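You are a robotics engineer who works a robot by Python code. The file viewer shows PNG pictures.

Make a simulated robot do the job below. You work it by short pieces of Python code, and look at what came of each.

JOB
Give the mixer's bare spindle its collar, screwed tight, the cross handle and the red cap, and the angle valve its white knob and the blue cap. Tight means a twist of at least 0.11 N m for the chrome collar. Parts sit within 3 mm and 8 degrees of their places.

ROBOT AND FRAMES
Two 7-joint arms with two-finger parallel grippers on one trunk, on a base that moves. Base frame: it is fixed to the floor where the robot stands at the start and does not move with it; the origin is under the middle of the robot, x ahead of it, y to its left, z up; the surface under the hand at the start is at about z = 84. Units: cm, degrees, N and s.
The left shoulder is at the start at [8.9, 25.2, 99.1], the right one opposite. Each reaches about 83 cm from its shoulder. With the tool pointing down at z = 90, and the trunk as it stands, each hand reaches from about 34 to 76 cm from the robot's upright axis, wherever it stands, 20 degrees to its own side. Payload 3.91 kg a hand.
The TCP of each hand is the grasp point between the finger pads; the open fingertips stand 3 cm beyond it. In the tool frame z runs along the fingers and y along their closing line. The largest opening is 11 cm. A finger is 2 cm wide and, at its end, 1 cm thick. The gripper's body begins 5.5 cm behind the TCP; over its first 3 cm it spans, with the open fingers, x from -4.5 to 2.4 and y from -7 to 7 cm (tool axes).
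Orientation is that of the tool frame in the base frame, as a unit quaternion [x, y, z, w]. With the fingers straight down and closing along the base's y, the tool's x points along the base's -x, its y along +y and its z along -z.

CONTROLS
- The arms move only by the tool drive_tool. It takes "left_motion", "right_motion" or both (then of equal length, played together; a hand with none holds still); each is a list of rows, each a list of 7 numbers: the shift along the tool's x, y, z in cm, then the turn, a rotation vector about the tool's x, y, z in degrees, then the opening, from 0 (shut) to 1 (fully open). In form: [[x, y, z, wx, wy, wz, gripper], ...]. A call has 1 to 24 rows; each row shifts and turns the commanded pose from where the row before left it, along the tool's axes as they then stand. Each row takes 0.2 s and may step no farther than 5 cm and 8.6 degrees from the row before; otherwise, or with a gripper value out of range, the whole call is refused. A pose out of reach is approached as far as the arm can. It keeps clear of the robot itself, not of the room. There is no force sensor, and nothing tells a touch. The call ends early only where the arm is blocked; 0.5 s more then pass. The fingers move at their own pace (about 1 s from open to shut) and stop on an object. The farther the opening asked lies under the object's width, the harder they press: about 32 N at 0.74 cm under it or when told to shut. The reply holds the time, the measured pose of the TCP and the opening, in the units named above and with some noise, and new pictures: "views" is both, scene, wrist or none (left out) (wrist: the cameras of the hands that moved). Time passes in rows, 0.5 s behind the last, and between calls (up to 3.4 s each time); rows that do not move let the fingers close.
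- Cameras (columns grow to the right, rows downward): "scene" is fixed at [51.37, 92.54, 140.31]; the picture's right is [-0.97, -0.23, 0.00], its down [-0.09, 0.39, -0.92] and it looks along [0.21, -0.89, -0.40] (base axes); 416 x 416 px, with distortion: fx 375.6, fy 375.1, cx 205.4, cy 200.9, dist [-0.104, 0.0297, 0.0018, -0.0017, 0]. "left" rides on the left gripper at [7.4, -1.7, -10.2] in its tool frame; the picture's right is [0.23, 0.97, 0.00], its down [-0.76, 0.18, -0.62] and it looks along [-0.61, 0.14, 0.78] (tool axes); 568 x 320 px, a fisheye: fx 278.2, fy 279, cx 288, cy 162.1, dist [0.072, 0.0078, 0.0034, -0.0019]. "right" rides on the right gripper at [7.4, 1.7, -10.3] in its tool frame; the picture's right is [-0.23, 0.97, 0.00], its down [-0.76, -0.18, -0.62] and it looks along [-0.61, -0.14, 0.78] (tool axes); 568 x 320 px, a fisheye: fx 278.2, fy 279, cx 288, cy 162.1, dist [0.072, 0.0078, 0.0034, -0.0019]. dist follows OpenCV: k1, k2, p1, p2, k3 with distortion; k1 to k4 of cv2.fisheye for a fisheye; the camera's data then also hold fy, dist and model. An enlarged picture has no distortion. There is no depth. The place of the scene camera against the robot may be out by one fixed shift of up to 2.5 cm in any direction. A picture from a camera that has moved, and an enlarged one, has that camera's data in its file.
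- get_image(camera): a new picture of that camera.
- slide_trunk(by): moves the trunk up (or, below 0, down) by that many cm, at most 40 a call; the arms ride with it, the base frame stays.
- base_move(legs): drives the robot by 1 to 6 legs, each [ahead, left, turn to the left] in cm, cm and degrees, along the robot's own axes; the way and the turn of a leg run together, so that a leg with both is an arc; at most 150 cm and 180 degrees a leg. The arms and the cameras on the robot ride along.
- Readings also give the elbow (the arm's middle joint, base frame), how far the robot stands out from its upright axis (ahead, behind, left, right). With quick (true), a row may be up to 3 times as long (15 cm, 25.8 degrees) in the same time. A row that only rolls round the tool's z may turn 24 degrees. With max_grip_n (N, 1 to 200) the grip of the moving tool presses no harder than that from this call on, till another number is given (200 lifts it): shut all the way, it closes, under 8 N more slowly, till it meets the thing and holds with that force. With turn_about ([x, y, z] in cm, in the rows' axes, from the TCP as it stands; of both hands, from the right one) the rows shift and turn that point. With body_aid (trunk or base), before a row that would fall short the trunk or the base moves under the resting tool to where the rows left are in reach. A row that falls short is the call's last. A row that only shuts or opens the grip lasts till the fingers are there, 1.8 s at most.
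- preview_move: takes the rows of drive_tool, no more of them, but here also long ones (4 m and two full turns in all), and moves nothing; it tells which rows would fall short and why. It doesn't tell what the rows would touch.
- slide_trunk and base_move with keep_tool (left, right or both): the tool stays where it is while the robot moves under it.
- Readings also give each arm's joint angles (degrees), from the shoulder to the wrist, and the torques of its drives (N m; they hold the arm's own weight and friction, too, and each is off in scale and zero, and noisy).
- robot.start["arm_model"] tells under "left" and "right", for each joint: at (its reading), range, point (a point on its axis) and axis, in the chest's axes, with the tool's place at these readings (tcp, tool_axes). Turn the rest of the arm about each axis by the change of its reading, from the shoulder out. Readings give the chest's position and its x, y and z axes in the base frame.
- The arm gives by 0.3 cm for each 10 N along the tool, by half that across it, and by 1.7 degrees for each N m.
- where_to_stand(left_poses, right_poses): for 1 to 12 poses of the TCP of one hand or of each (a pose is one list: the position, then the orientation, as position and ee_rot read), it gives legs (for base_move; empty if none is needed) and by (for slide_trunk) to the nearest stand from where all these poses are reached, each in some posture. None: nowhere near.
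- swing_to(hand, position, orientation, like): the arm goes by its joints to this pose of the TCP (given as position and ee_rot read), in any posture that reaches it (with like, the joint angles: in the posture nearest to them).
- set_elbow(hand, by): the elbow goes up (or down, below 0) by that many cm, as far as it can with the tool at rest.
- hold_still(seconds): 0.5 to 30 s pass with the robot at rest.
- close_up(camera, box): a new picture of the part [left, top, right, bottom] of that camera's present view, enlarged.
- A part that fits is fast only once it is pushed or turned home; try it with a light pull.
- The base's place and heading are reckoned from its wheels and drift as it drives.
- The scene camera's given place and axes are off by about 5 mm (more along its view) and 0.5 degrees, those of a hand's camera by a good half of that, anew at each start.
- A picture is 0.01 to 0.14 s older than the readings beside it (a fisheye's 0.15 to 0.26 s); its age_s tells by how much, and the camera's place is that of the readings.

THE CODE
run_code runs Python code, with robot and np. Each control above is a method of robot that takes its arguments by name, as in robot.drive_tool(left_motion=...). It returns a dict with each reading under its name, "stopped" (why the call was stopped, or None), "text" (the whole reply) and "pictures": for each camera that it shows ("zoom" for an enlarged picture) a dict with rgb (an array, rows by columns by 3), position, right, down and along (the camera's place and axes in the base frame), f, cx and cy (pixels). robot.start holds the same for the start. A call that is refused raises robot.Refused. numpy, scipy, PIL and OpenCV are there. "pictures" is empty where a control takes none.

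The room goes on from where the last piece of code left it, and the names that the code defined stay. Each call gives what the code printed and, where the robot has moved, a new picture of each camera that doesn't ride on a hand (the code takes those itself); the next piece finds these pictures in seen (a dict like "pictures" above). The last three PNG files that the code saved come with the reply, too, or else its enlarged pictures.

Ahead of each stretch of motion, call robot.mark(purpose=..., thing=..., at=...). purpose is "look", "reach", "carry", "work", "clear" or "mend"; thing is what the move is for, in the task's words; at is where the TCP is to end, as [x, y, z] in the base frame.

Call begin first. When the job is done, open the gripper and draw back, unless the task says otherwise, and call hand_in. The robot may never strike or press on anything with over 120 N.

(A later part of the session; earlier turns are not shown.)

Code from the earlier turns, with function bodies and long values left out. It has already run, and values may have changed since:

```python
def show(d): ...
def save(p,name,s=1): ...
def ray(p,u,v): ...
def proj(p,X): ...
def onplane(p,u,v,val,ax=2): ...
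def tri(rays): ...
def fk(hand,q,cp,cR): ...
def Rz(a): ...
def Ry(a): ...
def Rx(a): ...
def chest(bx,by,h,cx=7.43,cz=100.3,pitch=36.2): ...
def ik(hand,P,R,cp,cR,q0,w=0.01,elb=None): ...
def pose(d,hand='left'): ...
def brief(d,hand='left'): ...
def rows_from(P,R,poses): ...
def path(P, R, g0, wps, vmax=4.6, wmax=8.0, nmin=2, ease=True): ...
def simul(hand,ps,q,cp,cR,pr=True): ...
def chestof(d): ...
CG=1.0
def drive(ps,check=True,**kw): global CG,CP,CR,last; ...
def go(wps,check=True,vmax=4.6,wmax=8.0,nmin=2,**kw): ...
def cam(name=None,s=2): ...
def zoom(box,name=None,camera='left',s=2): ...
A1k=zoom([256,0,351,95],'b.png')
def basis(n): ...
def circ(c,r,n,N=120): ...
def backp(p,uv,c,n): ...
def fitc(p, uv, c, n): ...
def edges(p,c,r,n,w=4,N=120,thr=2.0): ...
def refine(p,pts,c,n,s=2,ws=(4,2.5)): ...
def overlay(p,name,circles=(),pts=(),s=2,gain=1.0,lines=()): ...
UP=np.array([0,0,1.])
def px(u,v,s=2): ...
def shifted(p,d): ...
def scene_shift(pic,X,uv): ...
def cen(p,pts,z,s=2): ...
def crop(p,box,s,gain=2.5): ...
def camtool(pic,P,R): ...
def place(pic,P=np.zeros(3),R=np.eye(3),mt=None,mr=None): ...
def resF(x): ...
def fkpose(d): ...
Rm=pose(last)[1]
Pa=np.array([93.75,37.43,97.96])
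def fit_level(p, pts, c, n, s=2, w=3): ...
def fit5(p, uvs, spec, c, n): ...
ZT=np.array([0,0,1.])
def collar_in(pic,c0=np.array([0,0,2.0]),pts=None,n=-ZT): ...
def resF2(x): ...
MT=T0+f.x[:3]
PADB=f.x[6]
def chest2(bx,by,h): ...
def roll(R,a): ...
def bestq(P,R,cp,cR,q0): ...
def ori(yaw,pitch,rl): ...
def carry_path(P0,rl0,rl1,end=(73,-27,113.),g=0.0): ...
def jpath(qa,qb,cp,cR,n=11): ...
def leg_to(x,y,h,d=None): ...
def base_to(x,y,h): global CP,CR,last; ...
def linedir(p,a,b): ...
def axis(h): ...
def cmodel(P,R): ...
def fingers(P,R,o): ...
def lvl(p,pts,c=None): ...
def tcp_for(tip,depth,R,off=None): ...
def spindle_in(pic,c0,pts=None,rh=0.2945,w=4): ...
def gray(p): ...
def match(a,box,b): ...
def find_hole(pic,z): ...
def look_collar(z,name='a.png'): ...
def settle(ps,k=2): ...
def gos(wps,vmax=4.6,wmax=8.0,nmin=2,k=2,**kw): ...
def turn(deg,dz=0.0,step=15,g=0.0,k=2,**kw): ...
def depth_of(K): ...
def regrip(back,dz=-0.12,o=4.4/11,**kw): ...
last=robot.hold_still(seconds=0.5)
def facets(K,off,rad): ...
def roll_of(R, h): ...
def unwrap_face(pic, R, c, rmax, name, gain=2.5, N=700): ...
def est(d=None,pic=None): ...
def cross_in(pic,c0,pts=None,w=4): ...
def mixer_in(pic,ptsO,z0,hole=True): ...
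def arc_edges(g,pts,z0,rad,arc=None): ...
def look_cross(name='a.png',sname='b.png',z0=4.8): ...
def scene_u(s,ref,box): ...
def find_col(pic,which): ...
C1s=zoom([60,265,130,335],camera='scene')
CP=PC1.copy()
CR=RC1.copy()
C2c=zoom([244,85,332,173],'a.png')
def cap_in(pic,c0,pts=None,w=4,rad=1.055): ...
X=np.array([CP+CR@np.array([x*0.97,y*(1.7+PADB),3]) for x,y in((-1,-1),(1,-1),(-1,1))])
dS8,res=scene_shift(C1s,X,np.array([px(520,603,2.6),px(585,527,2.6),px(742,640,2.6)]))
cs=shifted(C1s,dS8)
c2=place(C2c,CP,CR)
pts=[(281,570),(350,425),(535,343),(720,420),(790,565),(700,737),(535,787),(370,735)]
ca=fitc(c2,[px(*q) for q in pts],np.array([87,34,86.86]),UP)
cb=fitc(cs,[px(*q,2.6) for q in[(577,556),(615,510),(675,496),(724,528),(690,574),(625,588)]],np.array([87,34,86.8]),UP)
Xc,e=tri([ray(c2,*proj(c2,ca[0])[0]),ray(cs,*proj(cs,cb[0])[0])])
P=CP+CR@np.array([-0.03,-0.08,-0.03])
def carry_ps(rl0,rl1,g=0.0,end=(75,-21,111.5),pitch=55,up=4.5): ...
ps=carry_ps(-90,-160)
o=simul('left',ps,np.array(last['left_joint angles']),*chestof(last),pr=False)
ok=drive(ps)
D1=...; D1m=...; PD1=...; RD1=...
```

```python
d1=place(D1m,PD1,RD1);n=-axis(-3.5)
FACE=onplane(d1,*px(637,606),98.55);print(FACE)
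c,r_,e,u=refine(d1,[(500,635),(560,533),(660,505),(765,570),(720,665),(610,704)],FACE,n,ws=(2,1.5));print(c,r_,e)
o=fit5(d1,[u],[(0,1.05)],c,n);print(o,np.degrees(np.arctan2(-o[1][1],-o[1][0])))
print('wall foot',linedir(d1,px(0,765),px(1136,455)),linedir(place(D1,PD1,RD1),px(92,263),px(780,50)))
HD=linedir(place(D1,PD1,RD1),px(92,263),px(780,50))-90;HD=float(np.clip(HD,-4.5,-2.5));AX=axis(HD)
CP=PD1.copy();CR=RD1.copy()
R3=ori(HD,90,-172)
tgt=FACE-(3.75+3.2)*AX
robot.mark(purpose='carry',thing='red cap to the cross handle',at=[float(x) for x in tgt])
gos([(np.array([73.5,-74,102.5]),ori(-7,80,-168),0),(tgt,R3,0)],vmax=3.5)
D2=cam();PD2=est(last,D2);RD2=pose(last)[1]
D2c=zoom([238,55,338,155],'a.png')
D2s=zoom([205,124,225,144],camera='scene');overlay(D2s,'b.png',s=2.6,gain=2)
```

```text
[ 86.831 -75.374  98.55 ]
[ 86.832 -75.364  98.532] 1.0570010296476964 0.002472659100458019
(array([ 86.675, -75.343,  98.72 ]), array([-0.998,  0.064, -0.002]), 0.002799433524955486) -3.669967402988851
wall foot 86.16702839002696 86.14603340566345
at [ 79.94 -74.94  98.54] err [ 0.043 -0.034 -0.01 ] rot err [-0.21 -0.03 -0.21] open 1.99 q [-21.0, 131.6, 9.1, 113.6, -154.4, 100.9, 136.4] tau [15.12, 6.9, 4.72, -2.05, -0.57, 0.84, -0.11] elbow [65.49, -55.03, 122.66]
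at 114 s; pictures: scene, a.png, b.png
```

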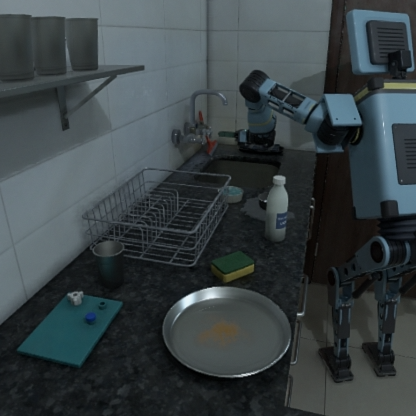

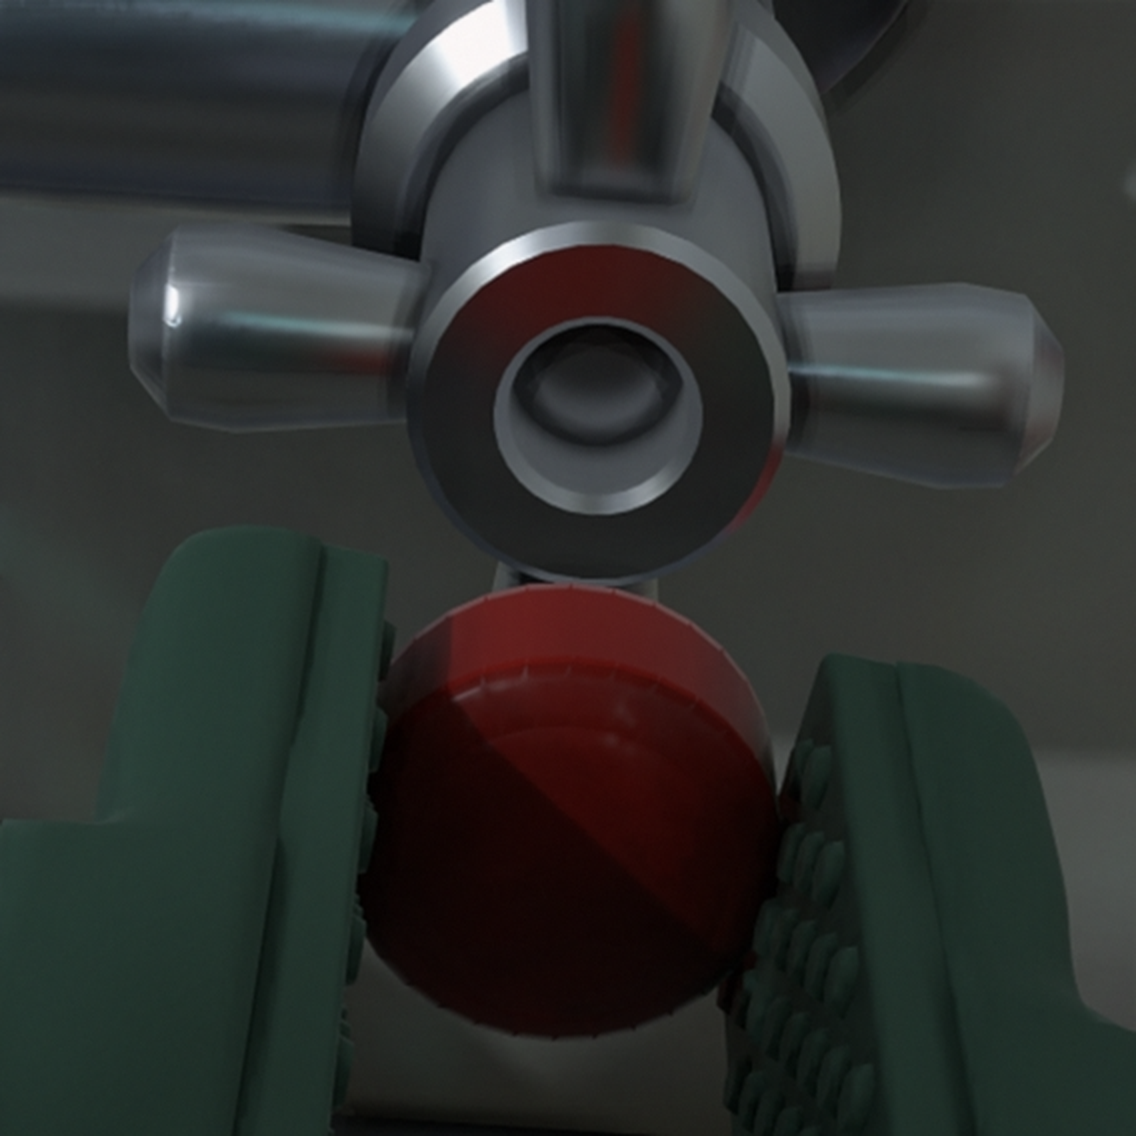

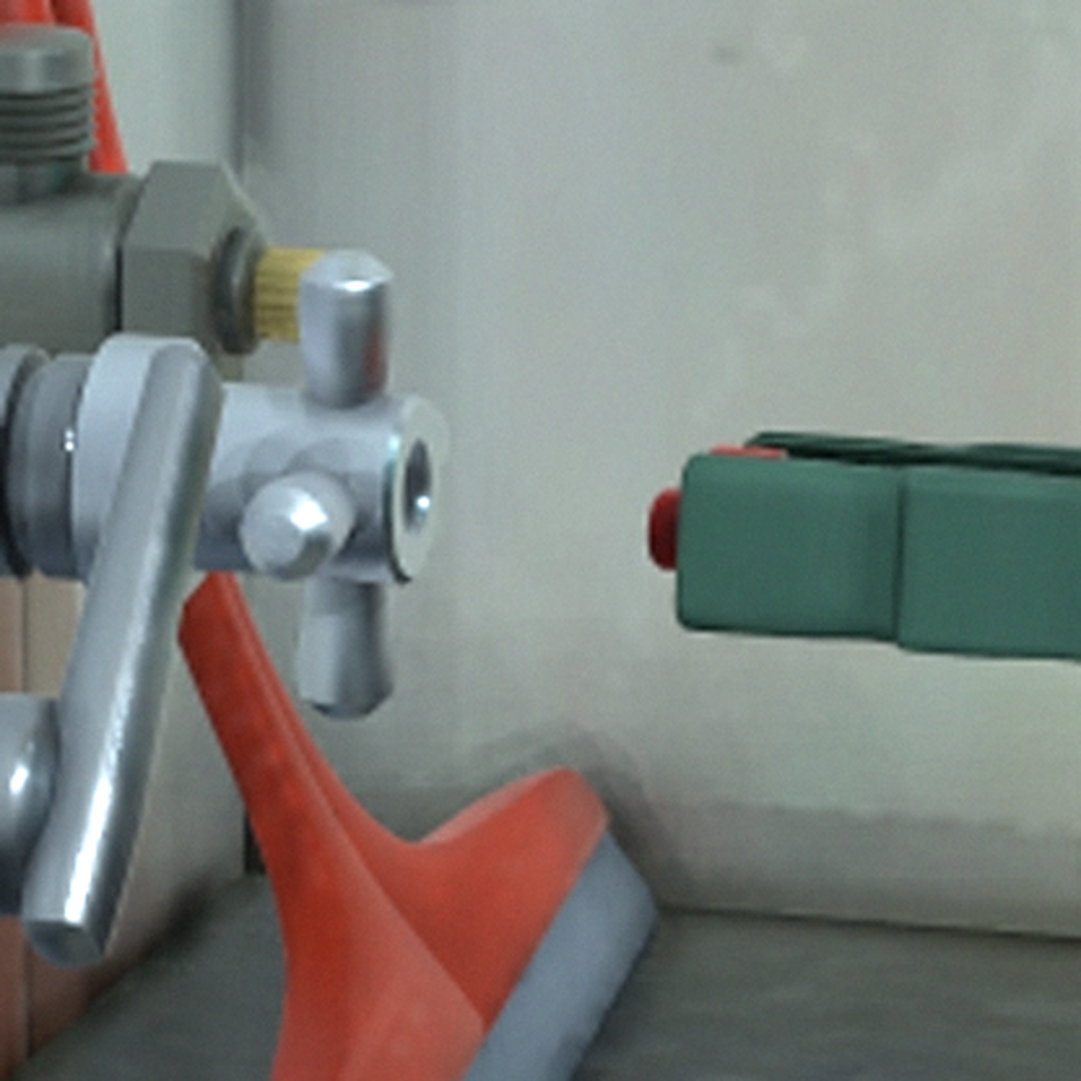

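```python
oF=cross_in(D2c,[0.2,0.2,6.8],[(422,410),(480,288),(598,244),(720,292),(775,412),(598,579)]);print(oF)
g=place(D2c)
capT=fitc(g,[px(*q) for q in[(400,730),(450,685),(520,661),(570,658),(650,673),(720,718),(770,790),(375,955),(440,1007),(515,1034),(595,1036),(670,1008),(720,972)]],np.array([0,0,2.3]),-ZT);print(capT)
capB=fitc(g,[px(*q) for q in[(400,660),(450,613),(520,587),(570,584),(650,600),(720,648),(765,720)]],np.array([0,0,3.05]),-ZT);print(capB)
def scene_delta(s,R,P,a_px,b_px,a_tool,b_ray):
    # a: point on the held part (tool frame), seen at a_px; b: target seen at b_px, with the hand camera's ray b_ray (tool frame)
    d,res=scene_shift(s,np.array([P+R@a_tool]),np.array([px(*a_px,2.6)]))
    X,e=tri([ray(shifted(s,d),*px(*b_px,2.6)),(P+R@b_ray[0],R@b_ray[1])]);return R.T@(X-P),e
def hray(c): d=c-MT;return MT,d/np.linalg.norm(d)
print(scene_delta(D2s,CR,CP,(660,529),(417,487),np.array([-0.04,0,3.75]),hray(oF[0][0])))
```

```text
((array([0.169, 0.147, 6.951]), array([ 0.002,  0.004, -1.   ]), 0.0046193994516763315), (array([0.148, 0.152, 7.002]), array([ 0.005,  0.002, -1.   ]), 0.0017742531144813167))
(array([-0.045, -0.009,  2.3  ]), np.float64(1.053753333523164), 0.007211498161955987)
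(array([-0.   ,  0.009,  3.05 ]), np.float64(1.011500558357999), 0.0055152331172385605)
(array([0.214, 0.14 , 6.903]), [0.022780895752016625, 0.022780895751995715])
at 114 s; pictures: none, as the robot has not moved
```

```python
P=CP+CR@np.array([0.23,0.145,0])
gos([(P+1.2*AX,CR,0),(P+2.85*AX,CR,0)],vmax=1.0)
D3c=zoom([238,65,338,165],'a.png')
D3s=zoom([205,124,225,144],camera='scene');overlay(D3s,'b.png',s=2.6,gain=2)
```

```text
at [ 82.68 -75.37  98.78] err [-0.048 -0.097  0.022] rot err [-0.04  0.12 -0.2 ] open 1.99 q [-20.5, 130.6, 7.9, 109.1, -155.8, 96.2, 134.6] tau [15.21, 8.04, 4.76, -2.43, -0.65, 0.79, -0.03] elbow [65.79, -54.33, 122.4]
at 115 s; pictures: scene, a.png, b.png
```

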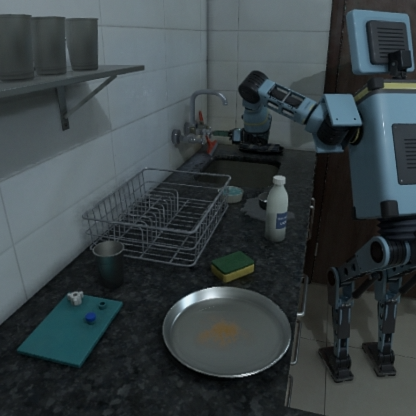

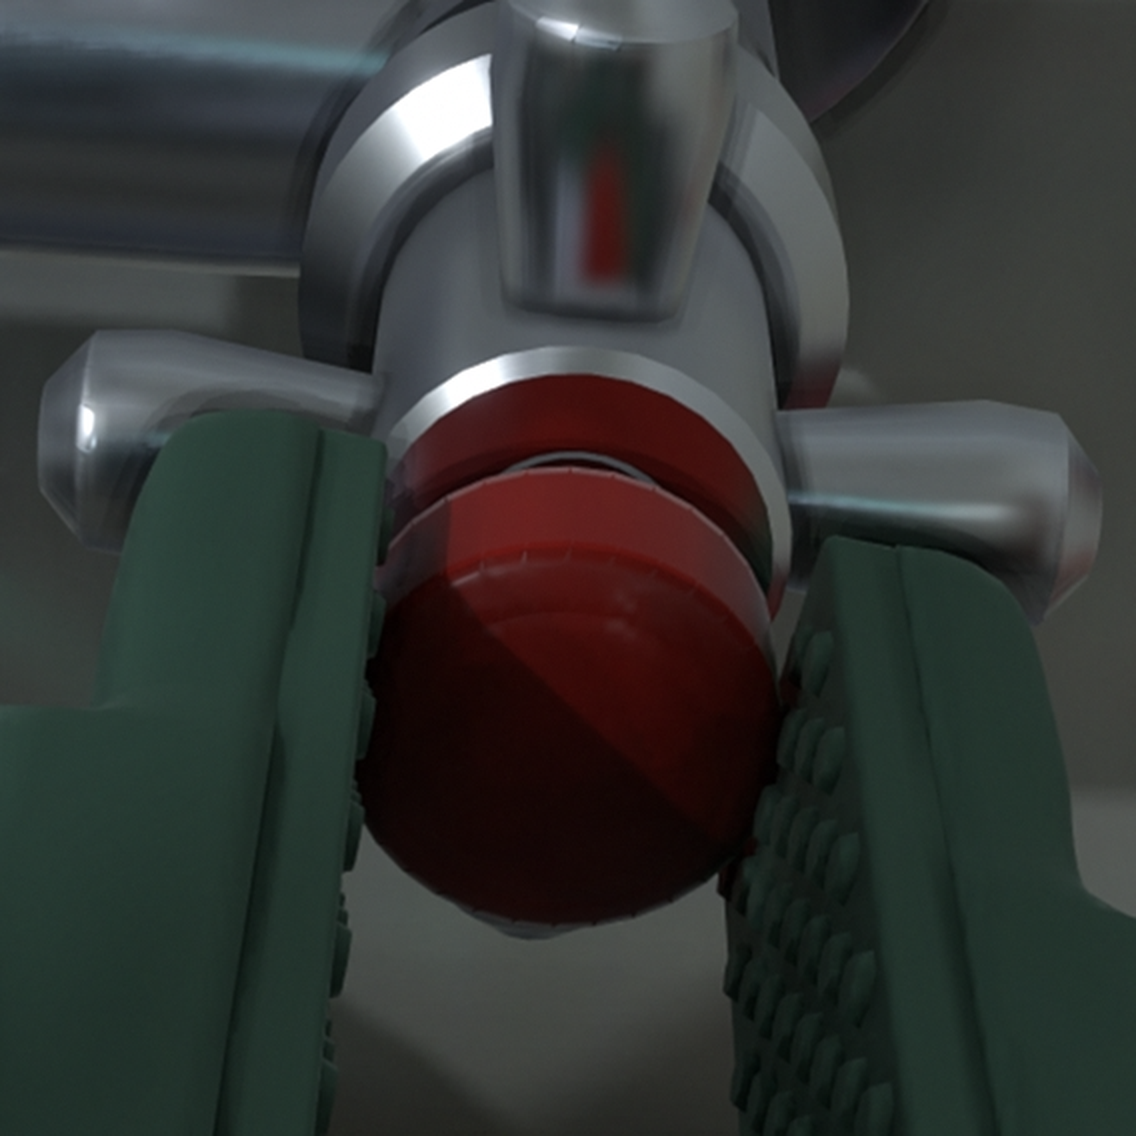

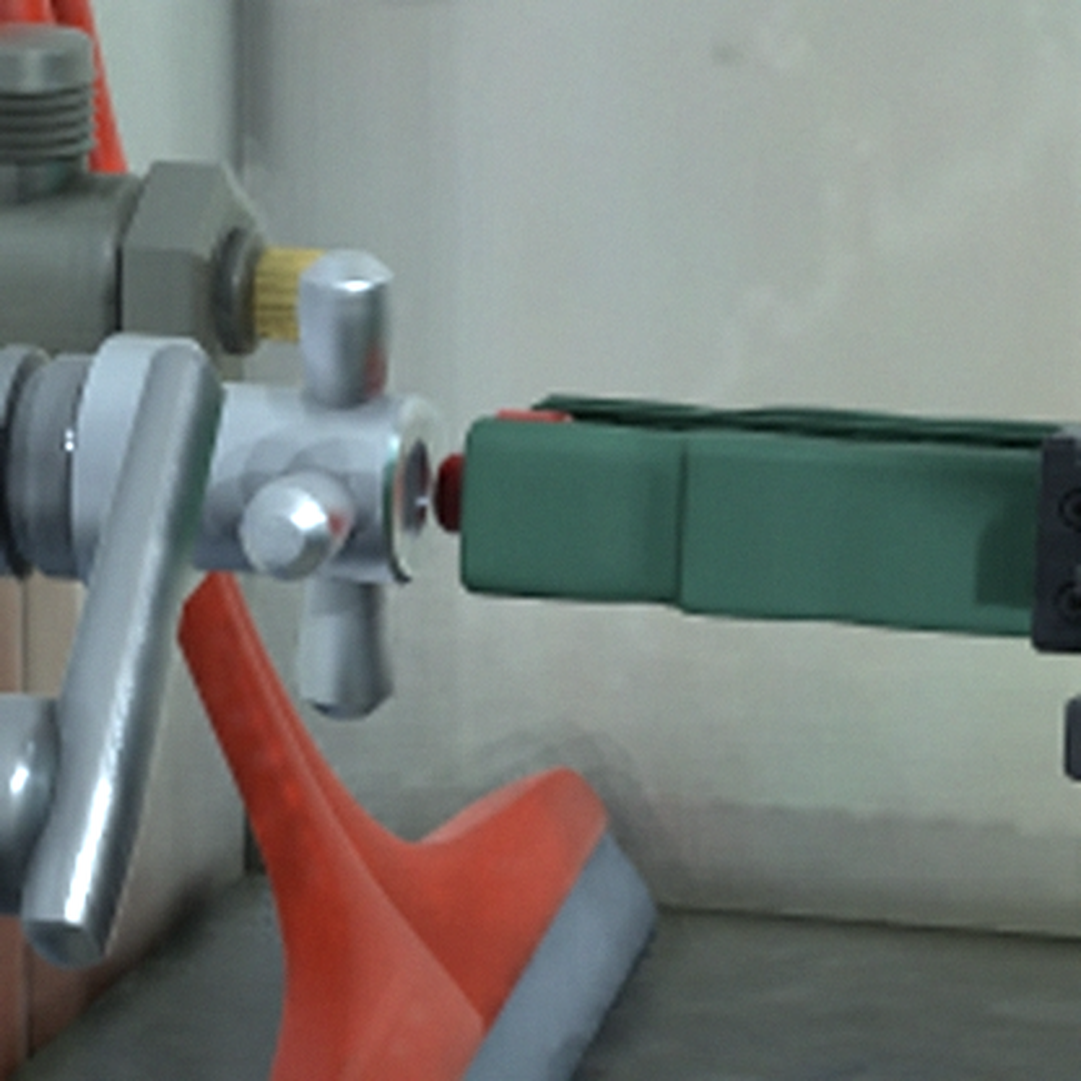

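```python
g=place(D3c)
c,r_,e,u=arc_edges(g,[(410,445),(480,393),(570,373),(660,393),(740,450),(770,520)],4.1,1.05,(-50,75));print(c,r_,e,MT+(c-MT)*1.05/r_)
capT=fitc(g,[px(*q) for q in[(400,615),(450,570),(520,546),(570,543),(650,558),(720,603),(770,675),(375,840),(440,894),(515,921),(595,923),(670,895),(720,859)]],np.array([0,0,2.3]),-ZT);print(capT)
```

```text
[-0.031  0.044  4.1  ] 1.0423954262939972 0.0006383025157148392 [-0.086  0.057  4.203]
(array([-0.039, -0.01 ,  2.3  ]), np.float64(1.0496001422763452), 0.006776720768965516)
at 115 s; pictures: none, as the robot has not moved
```

```python
P_al=CP+CR@np.array([0.035,0.05,0])
robot.mark(purpose='work',thing='press the red cap into the cross handle',at=[float(x) for x in P_al+1.05*AX])
gos([(P_al+0.1*AX,CR,0),(P_al+1.5*AX,CR,0)],vmax=0.25)
D4c=zoom([238,65,338,165],'a.png')
D4s=zoom([205,124,225,144],camera='scene');overlay(D4s,'b.png',s=2.6,gain=2)
```

```text
at [ 83.74 -75.45  98.76] err [-0.481 -0.022 -0.025] rot err [ 0.04  0.29 -0.27] open 1.99 q [-20.3, 131.1, 6.7, 107.1, -155.4, 93.6, 134.8] tau [16.98, 7.92, 4.33, -6.75, -1.5, 0.98, -0.04] elbow [65.76, -54.18, 122.79]
at 117 s; pictures: scene, a.png, b.png
```

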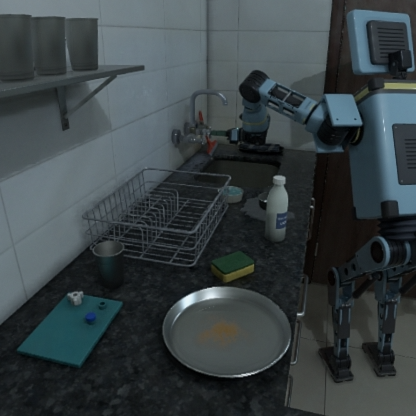

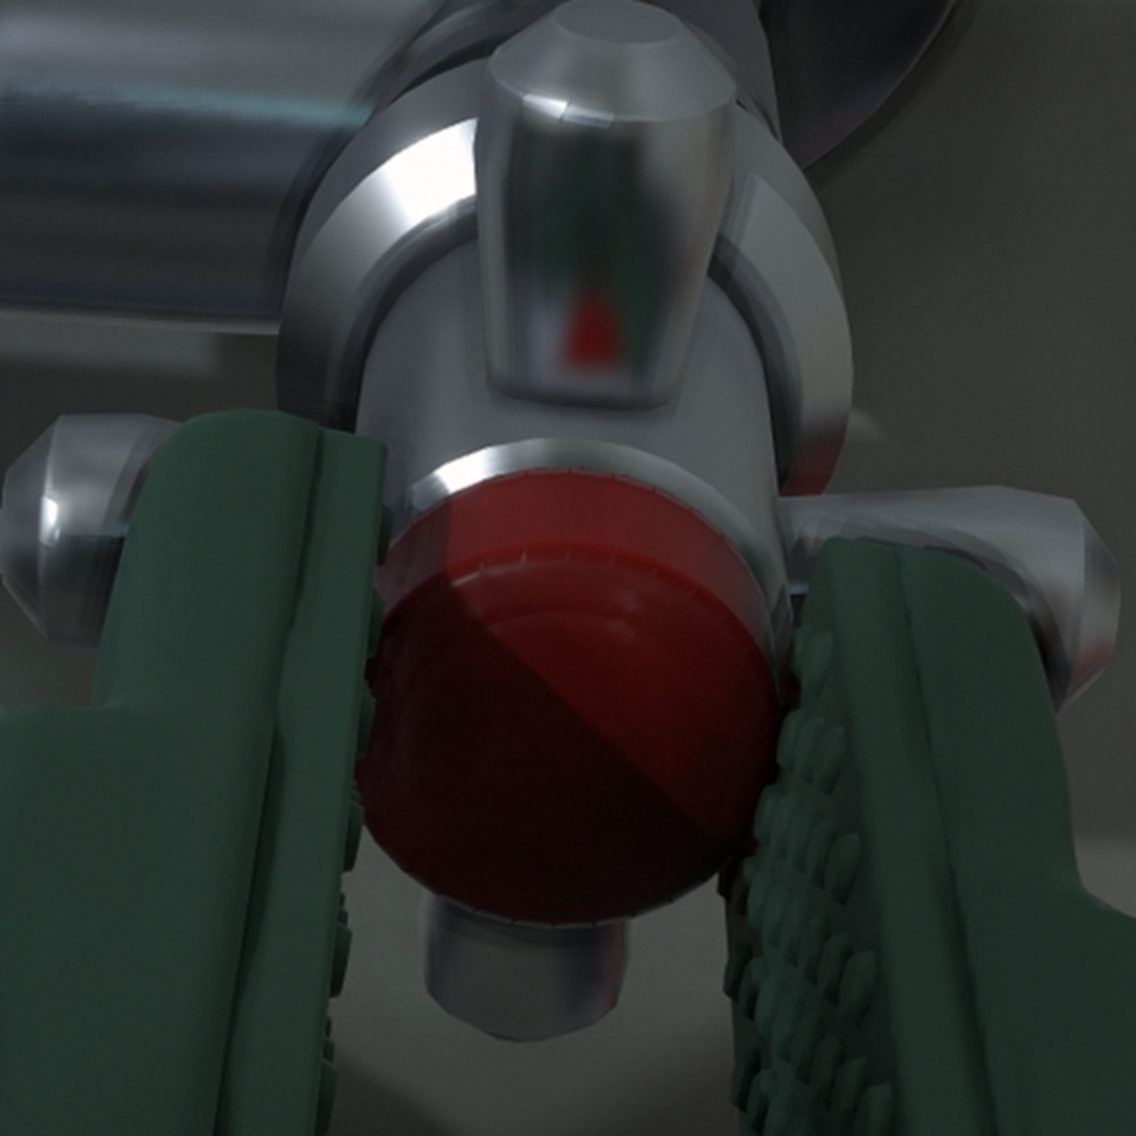

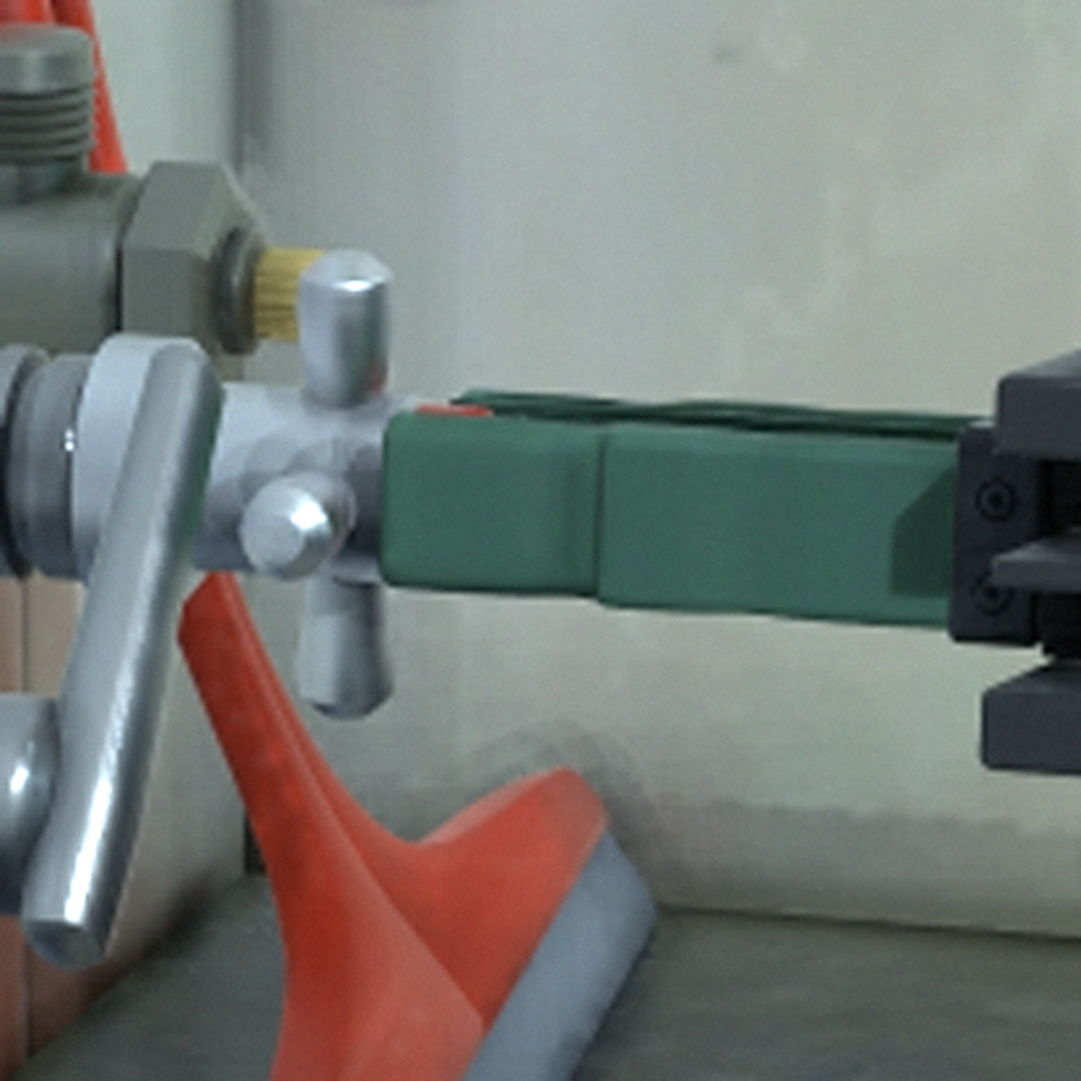

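```python
gos([(P_al+0.92*AX,CR,0)],vmax=0.35)
D5c=zoom([238,65,338,165],'a.png')
D5s=zoom([205,124,225,144],camera='scene');print('hand moved',scene_u(D5s,D4s,[146,165,260,240]))
print('hub in hand picture moved',match(D4c,[200,180,380,250],D5c))
```

```text
at [ 83.74 -75.45  98.75] err [ 0.097 -0.061 -0.035] rot err [-0.12  0.13 -0.28] open 1.99 q [-20.2, 131.1, 6.8, 107.4, -155.5, 94.1, 134.9] tau [16.02, 9.35, 5.24, -3.2, -1.08, 1.04, -0.08] elbow [65.76, -54.18, 122.79]
hand moved [0.    0.008]
hub in hand picture moved (array([0., 0.]), 0.9992590546607971)
at 118 s; pictures: scene, a.png
```

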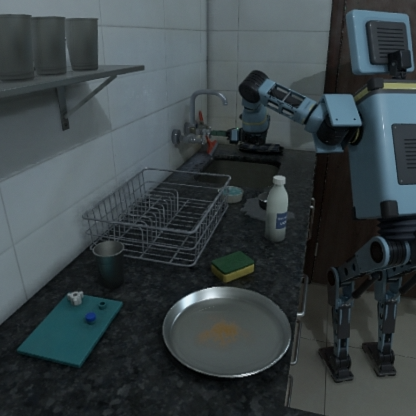

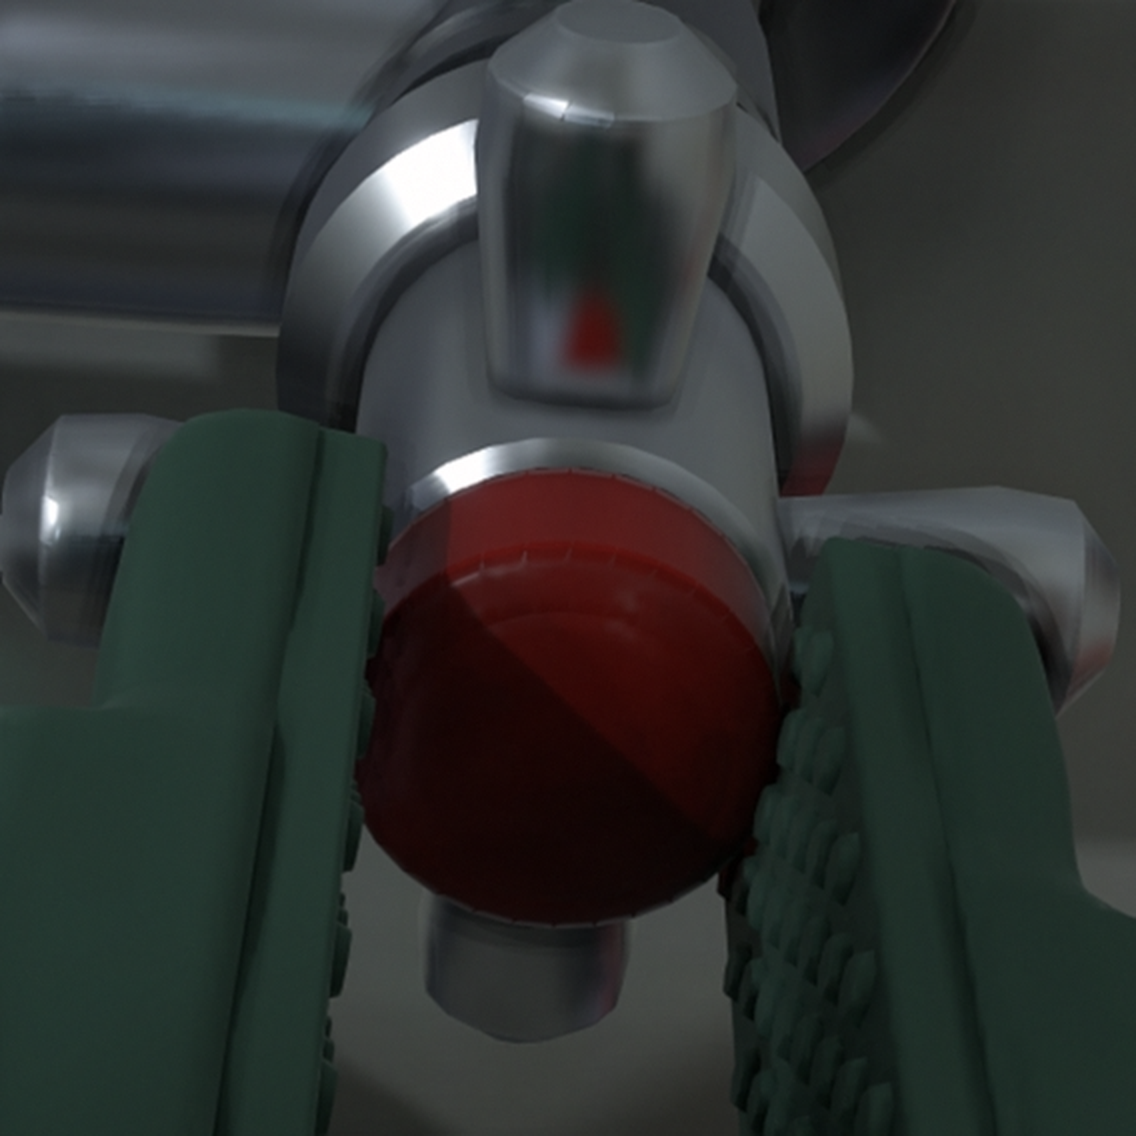

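```python
og=3.6/11
P=P_al+1.03*AX
wps=[(P-4.5*AX,CR,og),(np.array([72.5,-74.5,103.]),ori(-8,78,-135),4.6/11),(np.array([69.5,-74,111.]),ori(-12,55,-105),5/11)]
ps=[(P,CR,0.0),(P,CR,og)]+path(P,CR,og,wps,vmax=4.0)
robot.mark(purpose='clear',thing='red cap',at=[69.5,-74,111])
ok=drive(ps)
S_red=zoom([199,124,219,144],camera='scene');overlay(S_red,'a.png',s=2.6,gain=2)
ak=place(A1k,Pa,Rm)
kc=cen(ak,[(413,440),(570,268),(726,430),(570,612)],87.25);print(kc)
for q in((290,400),(755,195),(655,700)):
    m=onplane(ak,*px(*q),86.9)-kc[0];print(np.degrees(np.arctan2(m[1],m[0])).round(1),np.linalg.norm(m[:2]).round(2))
if ok:
    robot.mark(purpose='reach',thing='white knob',at=[74,-21,111])
    base_to(14.4,7.0,-71)
    wps=[(np.array([83,6,108.]),ori(-3,25,-97),5/11),(np.array([89,27,102.]),ori(0,4,-90),5/11),(np.array([94.3,33.8,94.5]),ori(0,0,-88),5/11)]
    ps=settle(path(CP,CR,CG,wps))
    t=robot.preview_move(left_motion=rows_from(CP,CR,ps))['text'];print(len(ps),t)
    o=simul('left',ps,np.array(last['left_joint angles']),*chestof(last))
    cam('b.png')
```

```text
at [ 69.35 -74.11 110.9 ] err [-0.15 -0.11 -0.1 ] rot err [ 0.02 -0.06 -0.15] open 4.99 q [21.1, 132.4, 11.0, 127.3, -110.1, 81.3, 38.3] tau [9.39, 10.71, 5.75, -4.48, -0.96, 0.32, 0.01] elbow [60.97, -42.82, 132.94]
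(array([93.264, 34.192, 87.25 ]), np.float64(1.0528587223196242), 0.001608557895503293)
6.9 1.9
-116.7 1.85
124.7 1.91
None [14.38, 6.19, -71.7] [ 73.78 -21.87 110.92] [21.0, 132.4, 11.0, 127.3, -110.2, 81.3, 38.4] 4.99
17 every row is in reach
[ 75. -20. 111.] [  28.  129.    6.  129. -109.   81.   34.] 0.0 elbow [ 66.  12. 132.]
[ 76. -15. 111.] [  41.  126.   -5.  130. -106.   80.   26.] 0.0 elbow [ 66.  17. 130.]
[ 78. -11. 110.] [  55.  128.  -19.  131. -101.   76.   18.] 0.0 elbow [ 64.  22. 129.]
[ 79.  -7. 110.] [ 65. 131. -30. 130. -96.  73.   8.] 0.0 elbow [ 62.  25. 129.]
[ 80.  -2. 109.] [ 72. 135. -39. 127. -91.  70.  -2.] 0.0 elbow [ 60.  28. 128.]
[ 82.   2. 109.] [ 77. 137. -47. 124. -86.  70. -12.] 0.0 elbow [ 58.  30. 128.]
[ 83.   6. 108.] [ 81. 139. -53. 119. -82.  71. -23.] 0.0 elbow [ 57.  32. 127.]
[ 84.  11. 107.] [ 85. 141. -59. 114. -79.  73. -33.] 0.0 elbow [ 56.  33. 126.]
[ 85.  15. 106.] [ 88. 142. -64. 108. -76.  75. -43.] 0.0 elbow [ 55.  34. 125.]
[ 86.  19. 105.] [ 90. 142. -68. 101. -74.  78. -53.] 0.0 elbow [ 55.  35. 123.]
[ 88.  23. 104.] [ 92. 140. -73.  92. -72.  81. -62.] 0.0 elbow [ 56.  35. 122.]
[ 89.  27. 102.] [ 93. 137. -77.  82. -72.  84. -72.] 0.0 elbow [ 58.  34. 121.]
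[91. 30. 99.] [ 95. 133. -81.  72. -72.  84. -80.] 0.0 elbow [ 60.  34. 119.]
[93. 33. 96.] [ 98. 127. -87.  60. -72.  84. -88.] 0.0 elbow [ 62.  32. 117.]
[94. 34. 94.] [100. 123. -90.  53. -72.  84. -92.] 0.0 elbow [ 64.  31. 116.]
[94. 34. 94.] [100. 123. -90.  53. -72.  84. -92.] 0.0 elbow [ 64.  31. 116.]
[94. 34. 94.] [100. 123. -90.  53. -72.  84. -92.] 0.0 elbow [ 64.  31. 116.]
at 126 s; pictures: scene, a.png, b.png
```

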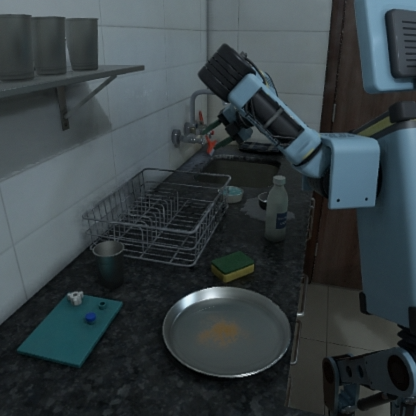

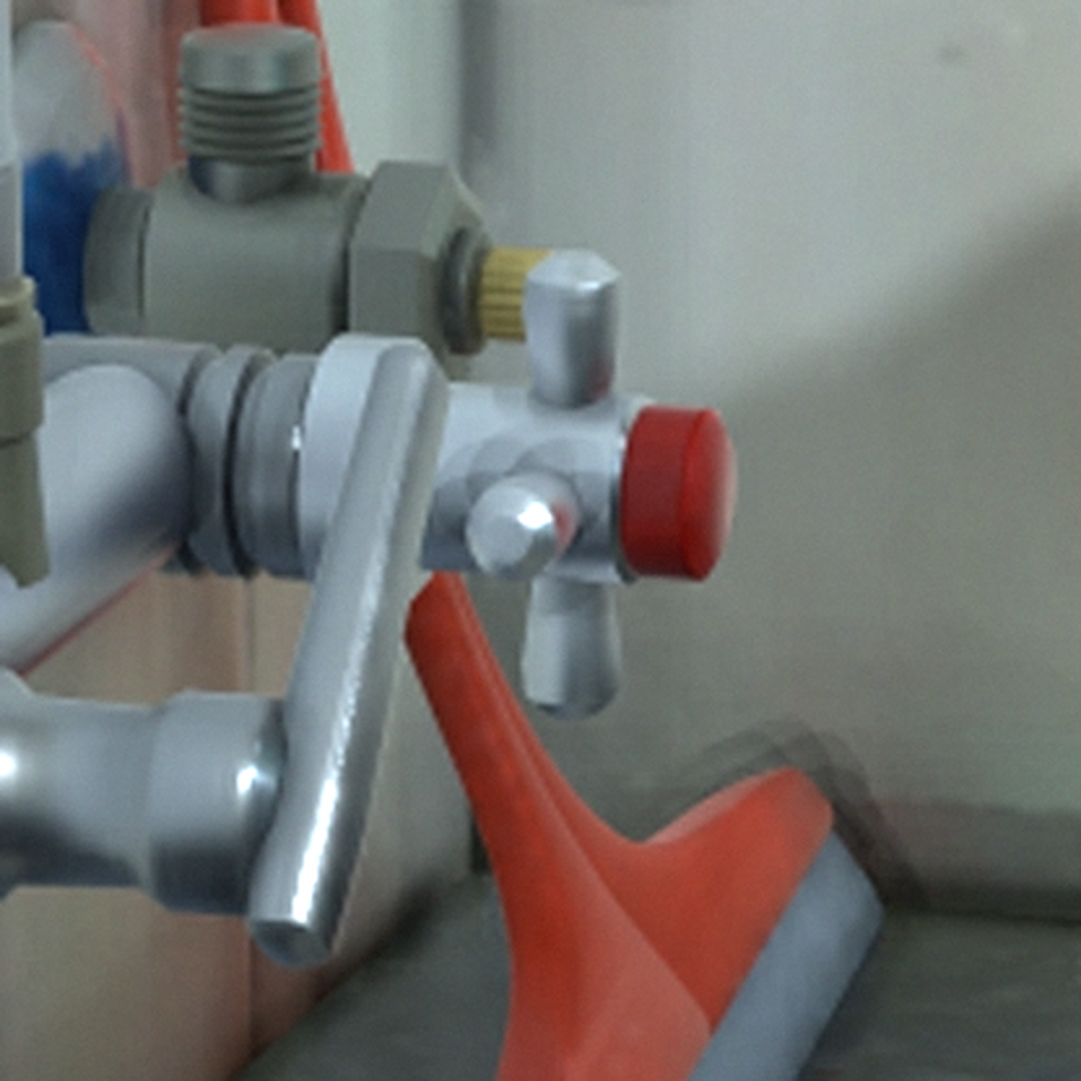

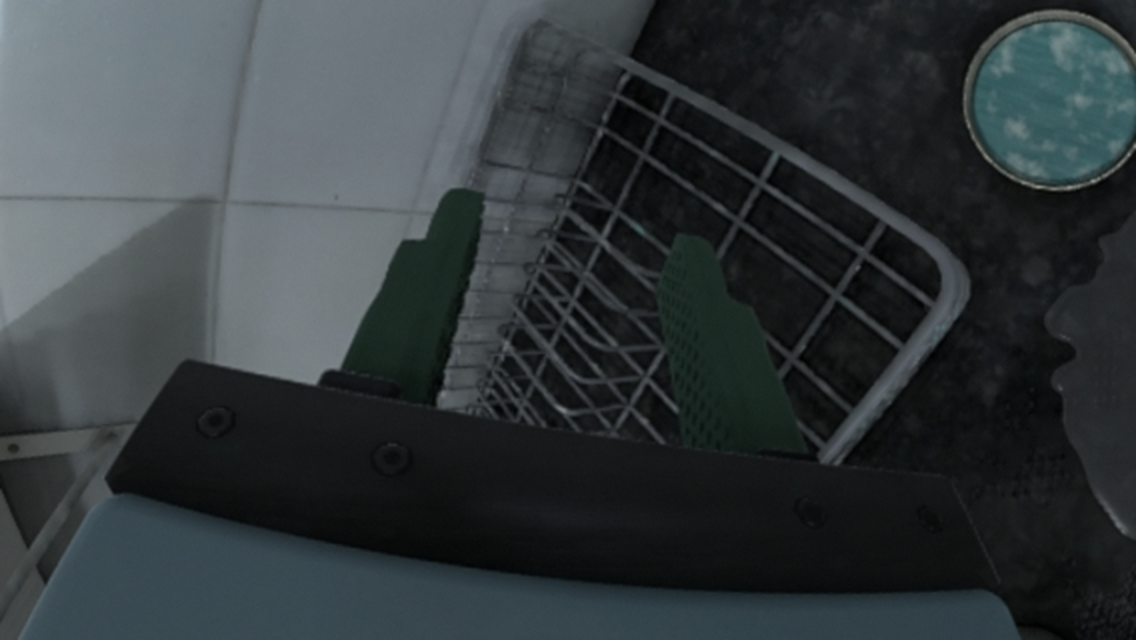

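```python
wps=[(np.array([83,6,108.]),ori(-3,25,-99),5/11),(np.array([89,27.5,102.3]),ori(0,4,-95),5/11),(np.array([94.6,33.8,94.5]),ori(0,0,-94),5/11)]
robot.mark(purpose='reach',thing='white knob',at=[94.7,33.8,88.8])
gos(wps)
N1=cam('a.png');PN1=est(last,N1);RN1=CR.copy();print(PN1)
uv=proj(place(N1,PN1,RN1),[94.4,33.8,87.2])[0]
N1c=zoom([uv[0]-48,uv[1]-48,uv[0]+48,uv[1]+48],'b.png')
N1s=zoom([40,260,110,330],camera='scene');overlay(N1s,'c.png',s=2.6,gain=2)
```

```text
at [94.65 33.77 94.65] err [ 0.05 -0.03  0.15] rot err [ 0.08  0.08 -0.03] open 4.99 q [101.7, 122.4, -88.4, 51.8, -74.4, 85.5, -85.7] tau [-6.52, 7.24, 6.2, -1.82, -0.11, -0.08, 0.01] elbow [63.89, 30.78, 115.31]
[94.66  33.736 94.64 ]
at 129 s; pictures: scene, a.png, b.png, c.png
```

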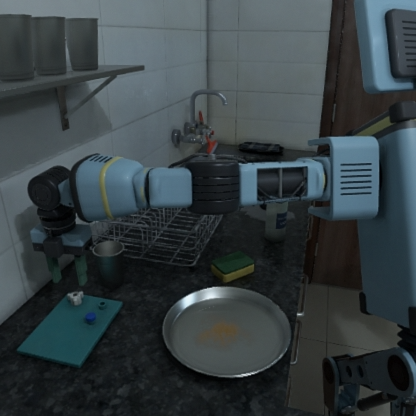

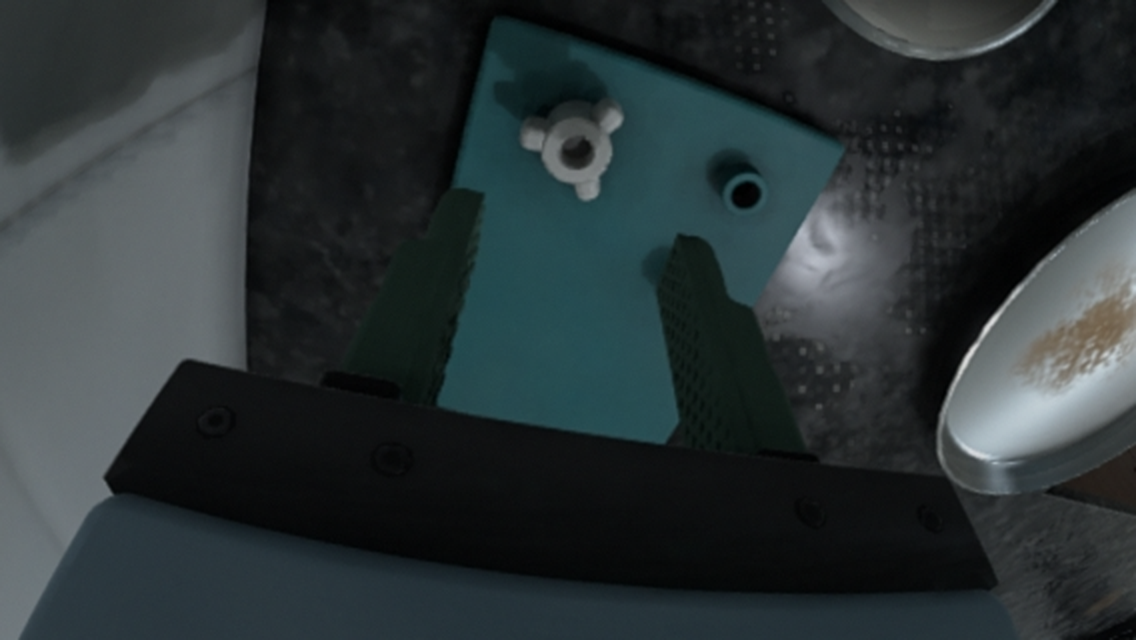

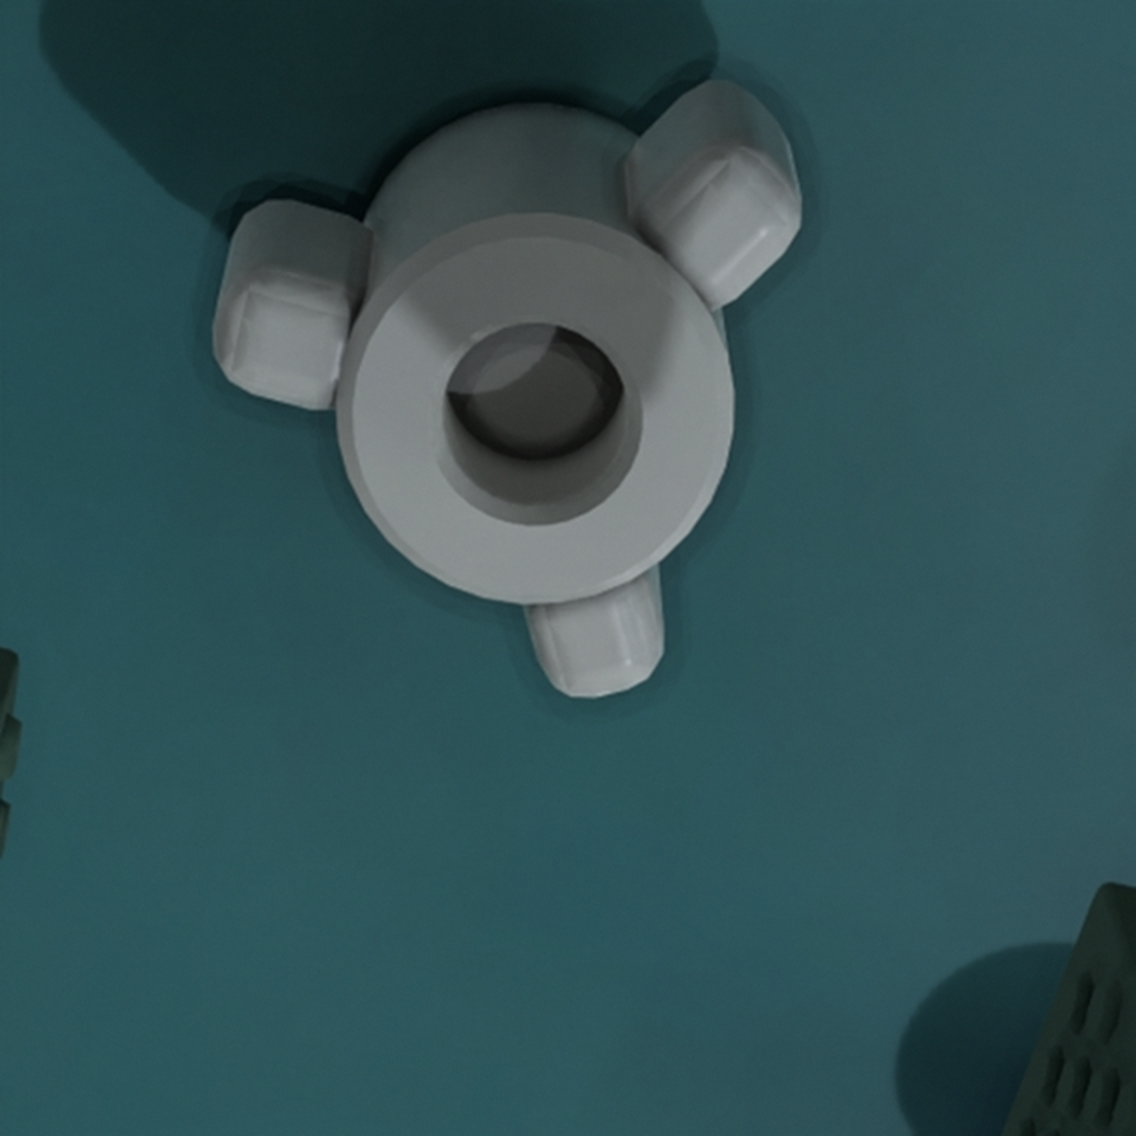

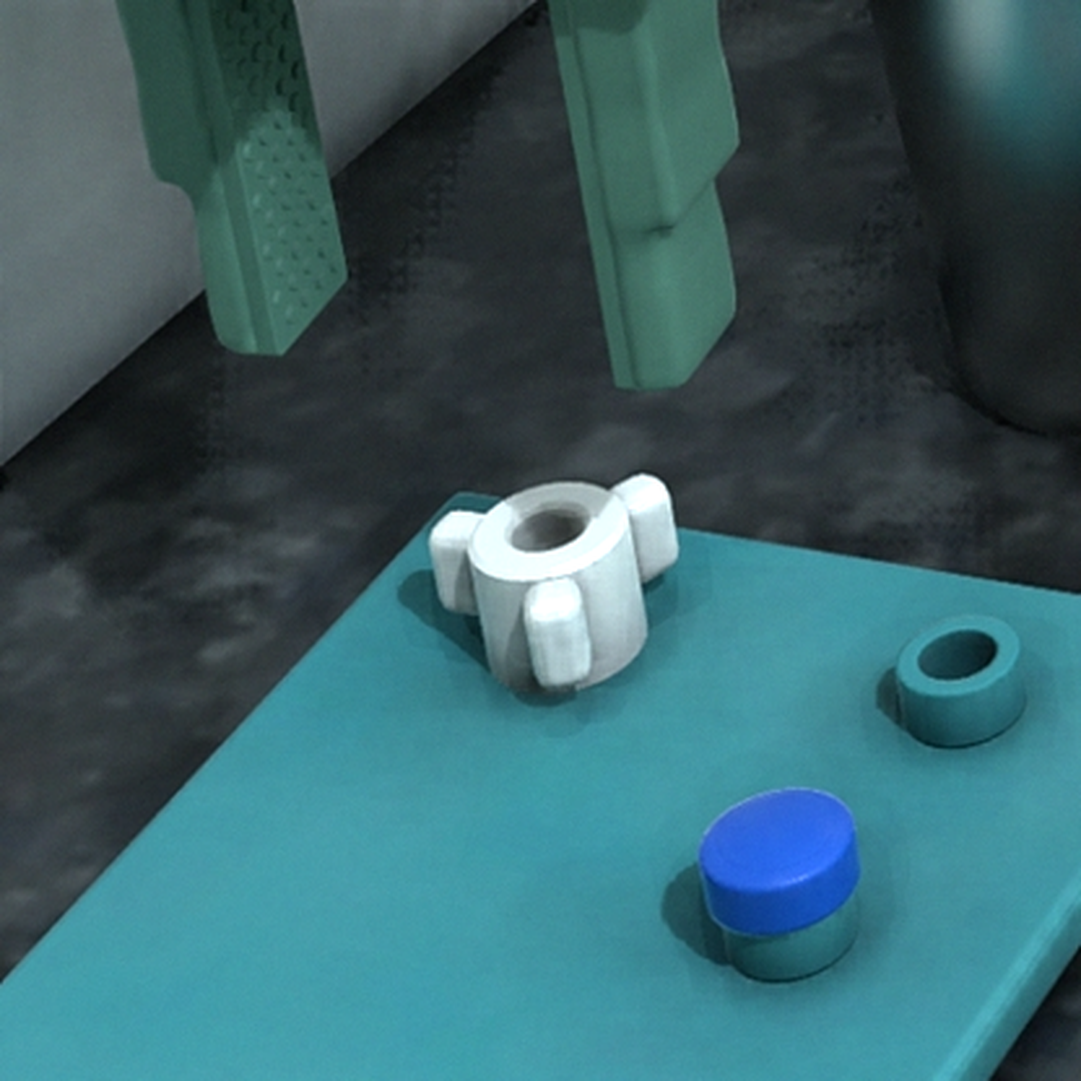

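```python
n1=place(N1c,PN1,RN1)
X=np.array([PN1+RN1@np.array([x*0.97,y*(2.5+PADB),3]) for x,y in((-1,-1),(1,-1),(-1,1))])
dS9,res=scene_shift(N1s,X,np.array([px(284,356,2.6),px(349,277,2.6),px(616,386,2.6)]));print(dS9,res)
ns=shifted(N1s,dS9)
ptsK=[(353,415),(410,288),(537,237),(665,290),(720,415),(660,548),(537,596),(410,543)]
ca=fitc(n1,[px(*q) for q in ptsK],np.array([94,33,87.25]),UP);print(ca)
cb=fitc(ns,[px(*q,2.6) for q in[(505,540),(530,510),(565,503),(593,515),(575,541),(535,553)]],np.array([94,33,87.25]),UP);print(cb)
KC,e=tri([ray(n1,*proj(n1,ca[0])[0]),ray(ns,*proj(ns,cb[0])[0])]);print(KC,e)
KC,rk,e=fitc(n1,[px(*q) for q in ptsK],KC,UP);print(KC,rk)
print('hub edge',fit_level(n1,[(337,410),(400,268),(535,212),(680,272),(735,405)],KC,UP,w=0))
for dz in(2.0,2.1,2.2,2.3): print(dz,np.linalg.norm((onplane(n1,*px(535,103),KC[2]-dz)-KC)[:2]))
for dz in(0.2,0.3,0.4):
  for a,b in(((255,283),(232,372)),((730,158),(785,208)),((570,690),(635,682))):
    m=(onplane(n1,*px(*a),KC[2]-dz)+onplane(n1,*px(*b),KC[2]-dz))/2-KC;print(dz,np.degrees(np.arctan2(m[1],m[0])).round(1),np.linalg.norm(m[:2]).round(2))
print((onplane(n1,*px(213,330),KC[2]-0.5)-KC))
```

```text
[-0.856 -0.794 -0.352] [-0.455 -0.899  1.018 -0.418 -0.539  1.294  0.343 -0.388 -0.106]
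(array([94.896, 32.874, 87.25 ]), np.float64(1.0549168276200638), 0.003662051730649818)
(array([94.913, 32.657, 87.25 ]), np.float64(0.6034826774758942), 0.007413495704943762)
[94.864 32.804 87.357] [0.05309966953139408, 0.05309966953139575]
[94.907 32.835 87.357] 1.0484300297226343
hub edge (array([-0.11 ,  1.147]), 0.004173506446005115)
2.0 1.197086954699163
2.1 1.1688970879278742
2.2 1.140707686097355
2.3 1.1125187845501234
0.2 1.4 1.74
0.2 -116.5 1.77
0.2 120.4 1.77
0.3 2.6 1.74
0.3 -117.3 1.75
0.3 120.1 1.82
0.4 3.8 1.74
0.4 -118.2 1.74
0.4 119.8 1.87
[ 1.901  0.215 -0.5  ]
at 129 s; pictures: none, as the robot has not moved
```

```python
CP=PN1.copy();CR=RN1.copy()
Rg=ori(0,0,-91.7)
tg=np.array([KC[0],KC[1]+0.03,88.62])+0.375*axis(1.7)
ps=path(CP,CR,CG,[(tg+[0,0,2.8],Rg,4.5/11),(tg,Rg,4.5/11)],vmax=1.8)
ps+=[ps[-1]]+[(tg,Rg,0.0)]
drive(settle(ps,1),max_grip_n=28)
N2c=zoom([238,85,348,195],'a.png')
overlay(zoom([40,260,110,330],camera='scene'),'b.png',s=2.6,gain=2)
```

```text
at [95.21 32.83 88.52] err [-0.072 -0.046 -0.1  ] rot err [0.16 0.   0.08] open 2.97 q [107.7, 119.4, -99.7, 50.9, -73.0, 78.5, -87.6] tau [-5.6, 5.05, 5.56, -1.92, -0.02, -0.04, 0.0] elbow [64.77, 30.23, 112.85]
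at 131 s; pictures: scene, a.png, b.png
```

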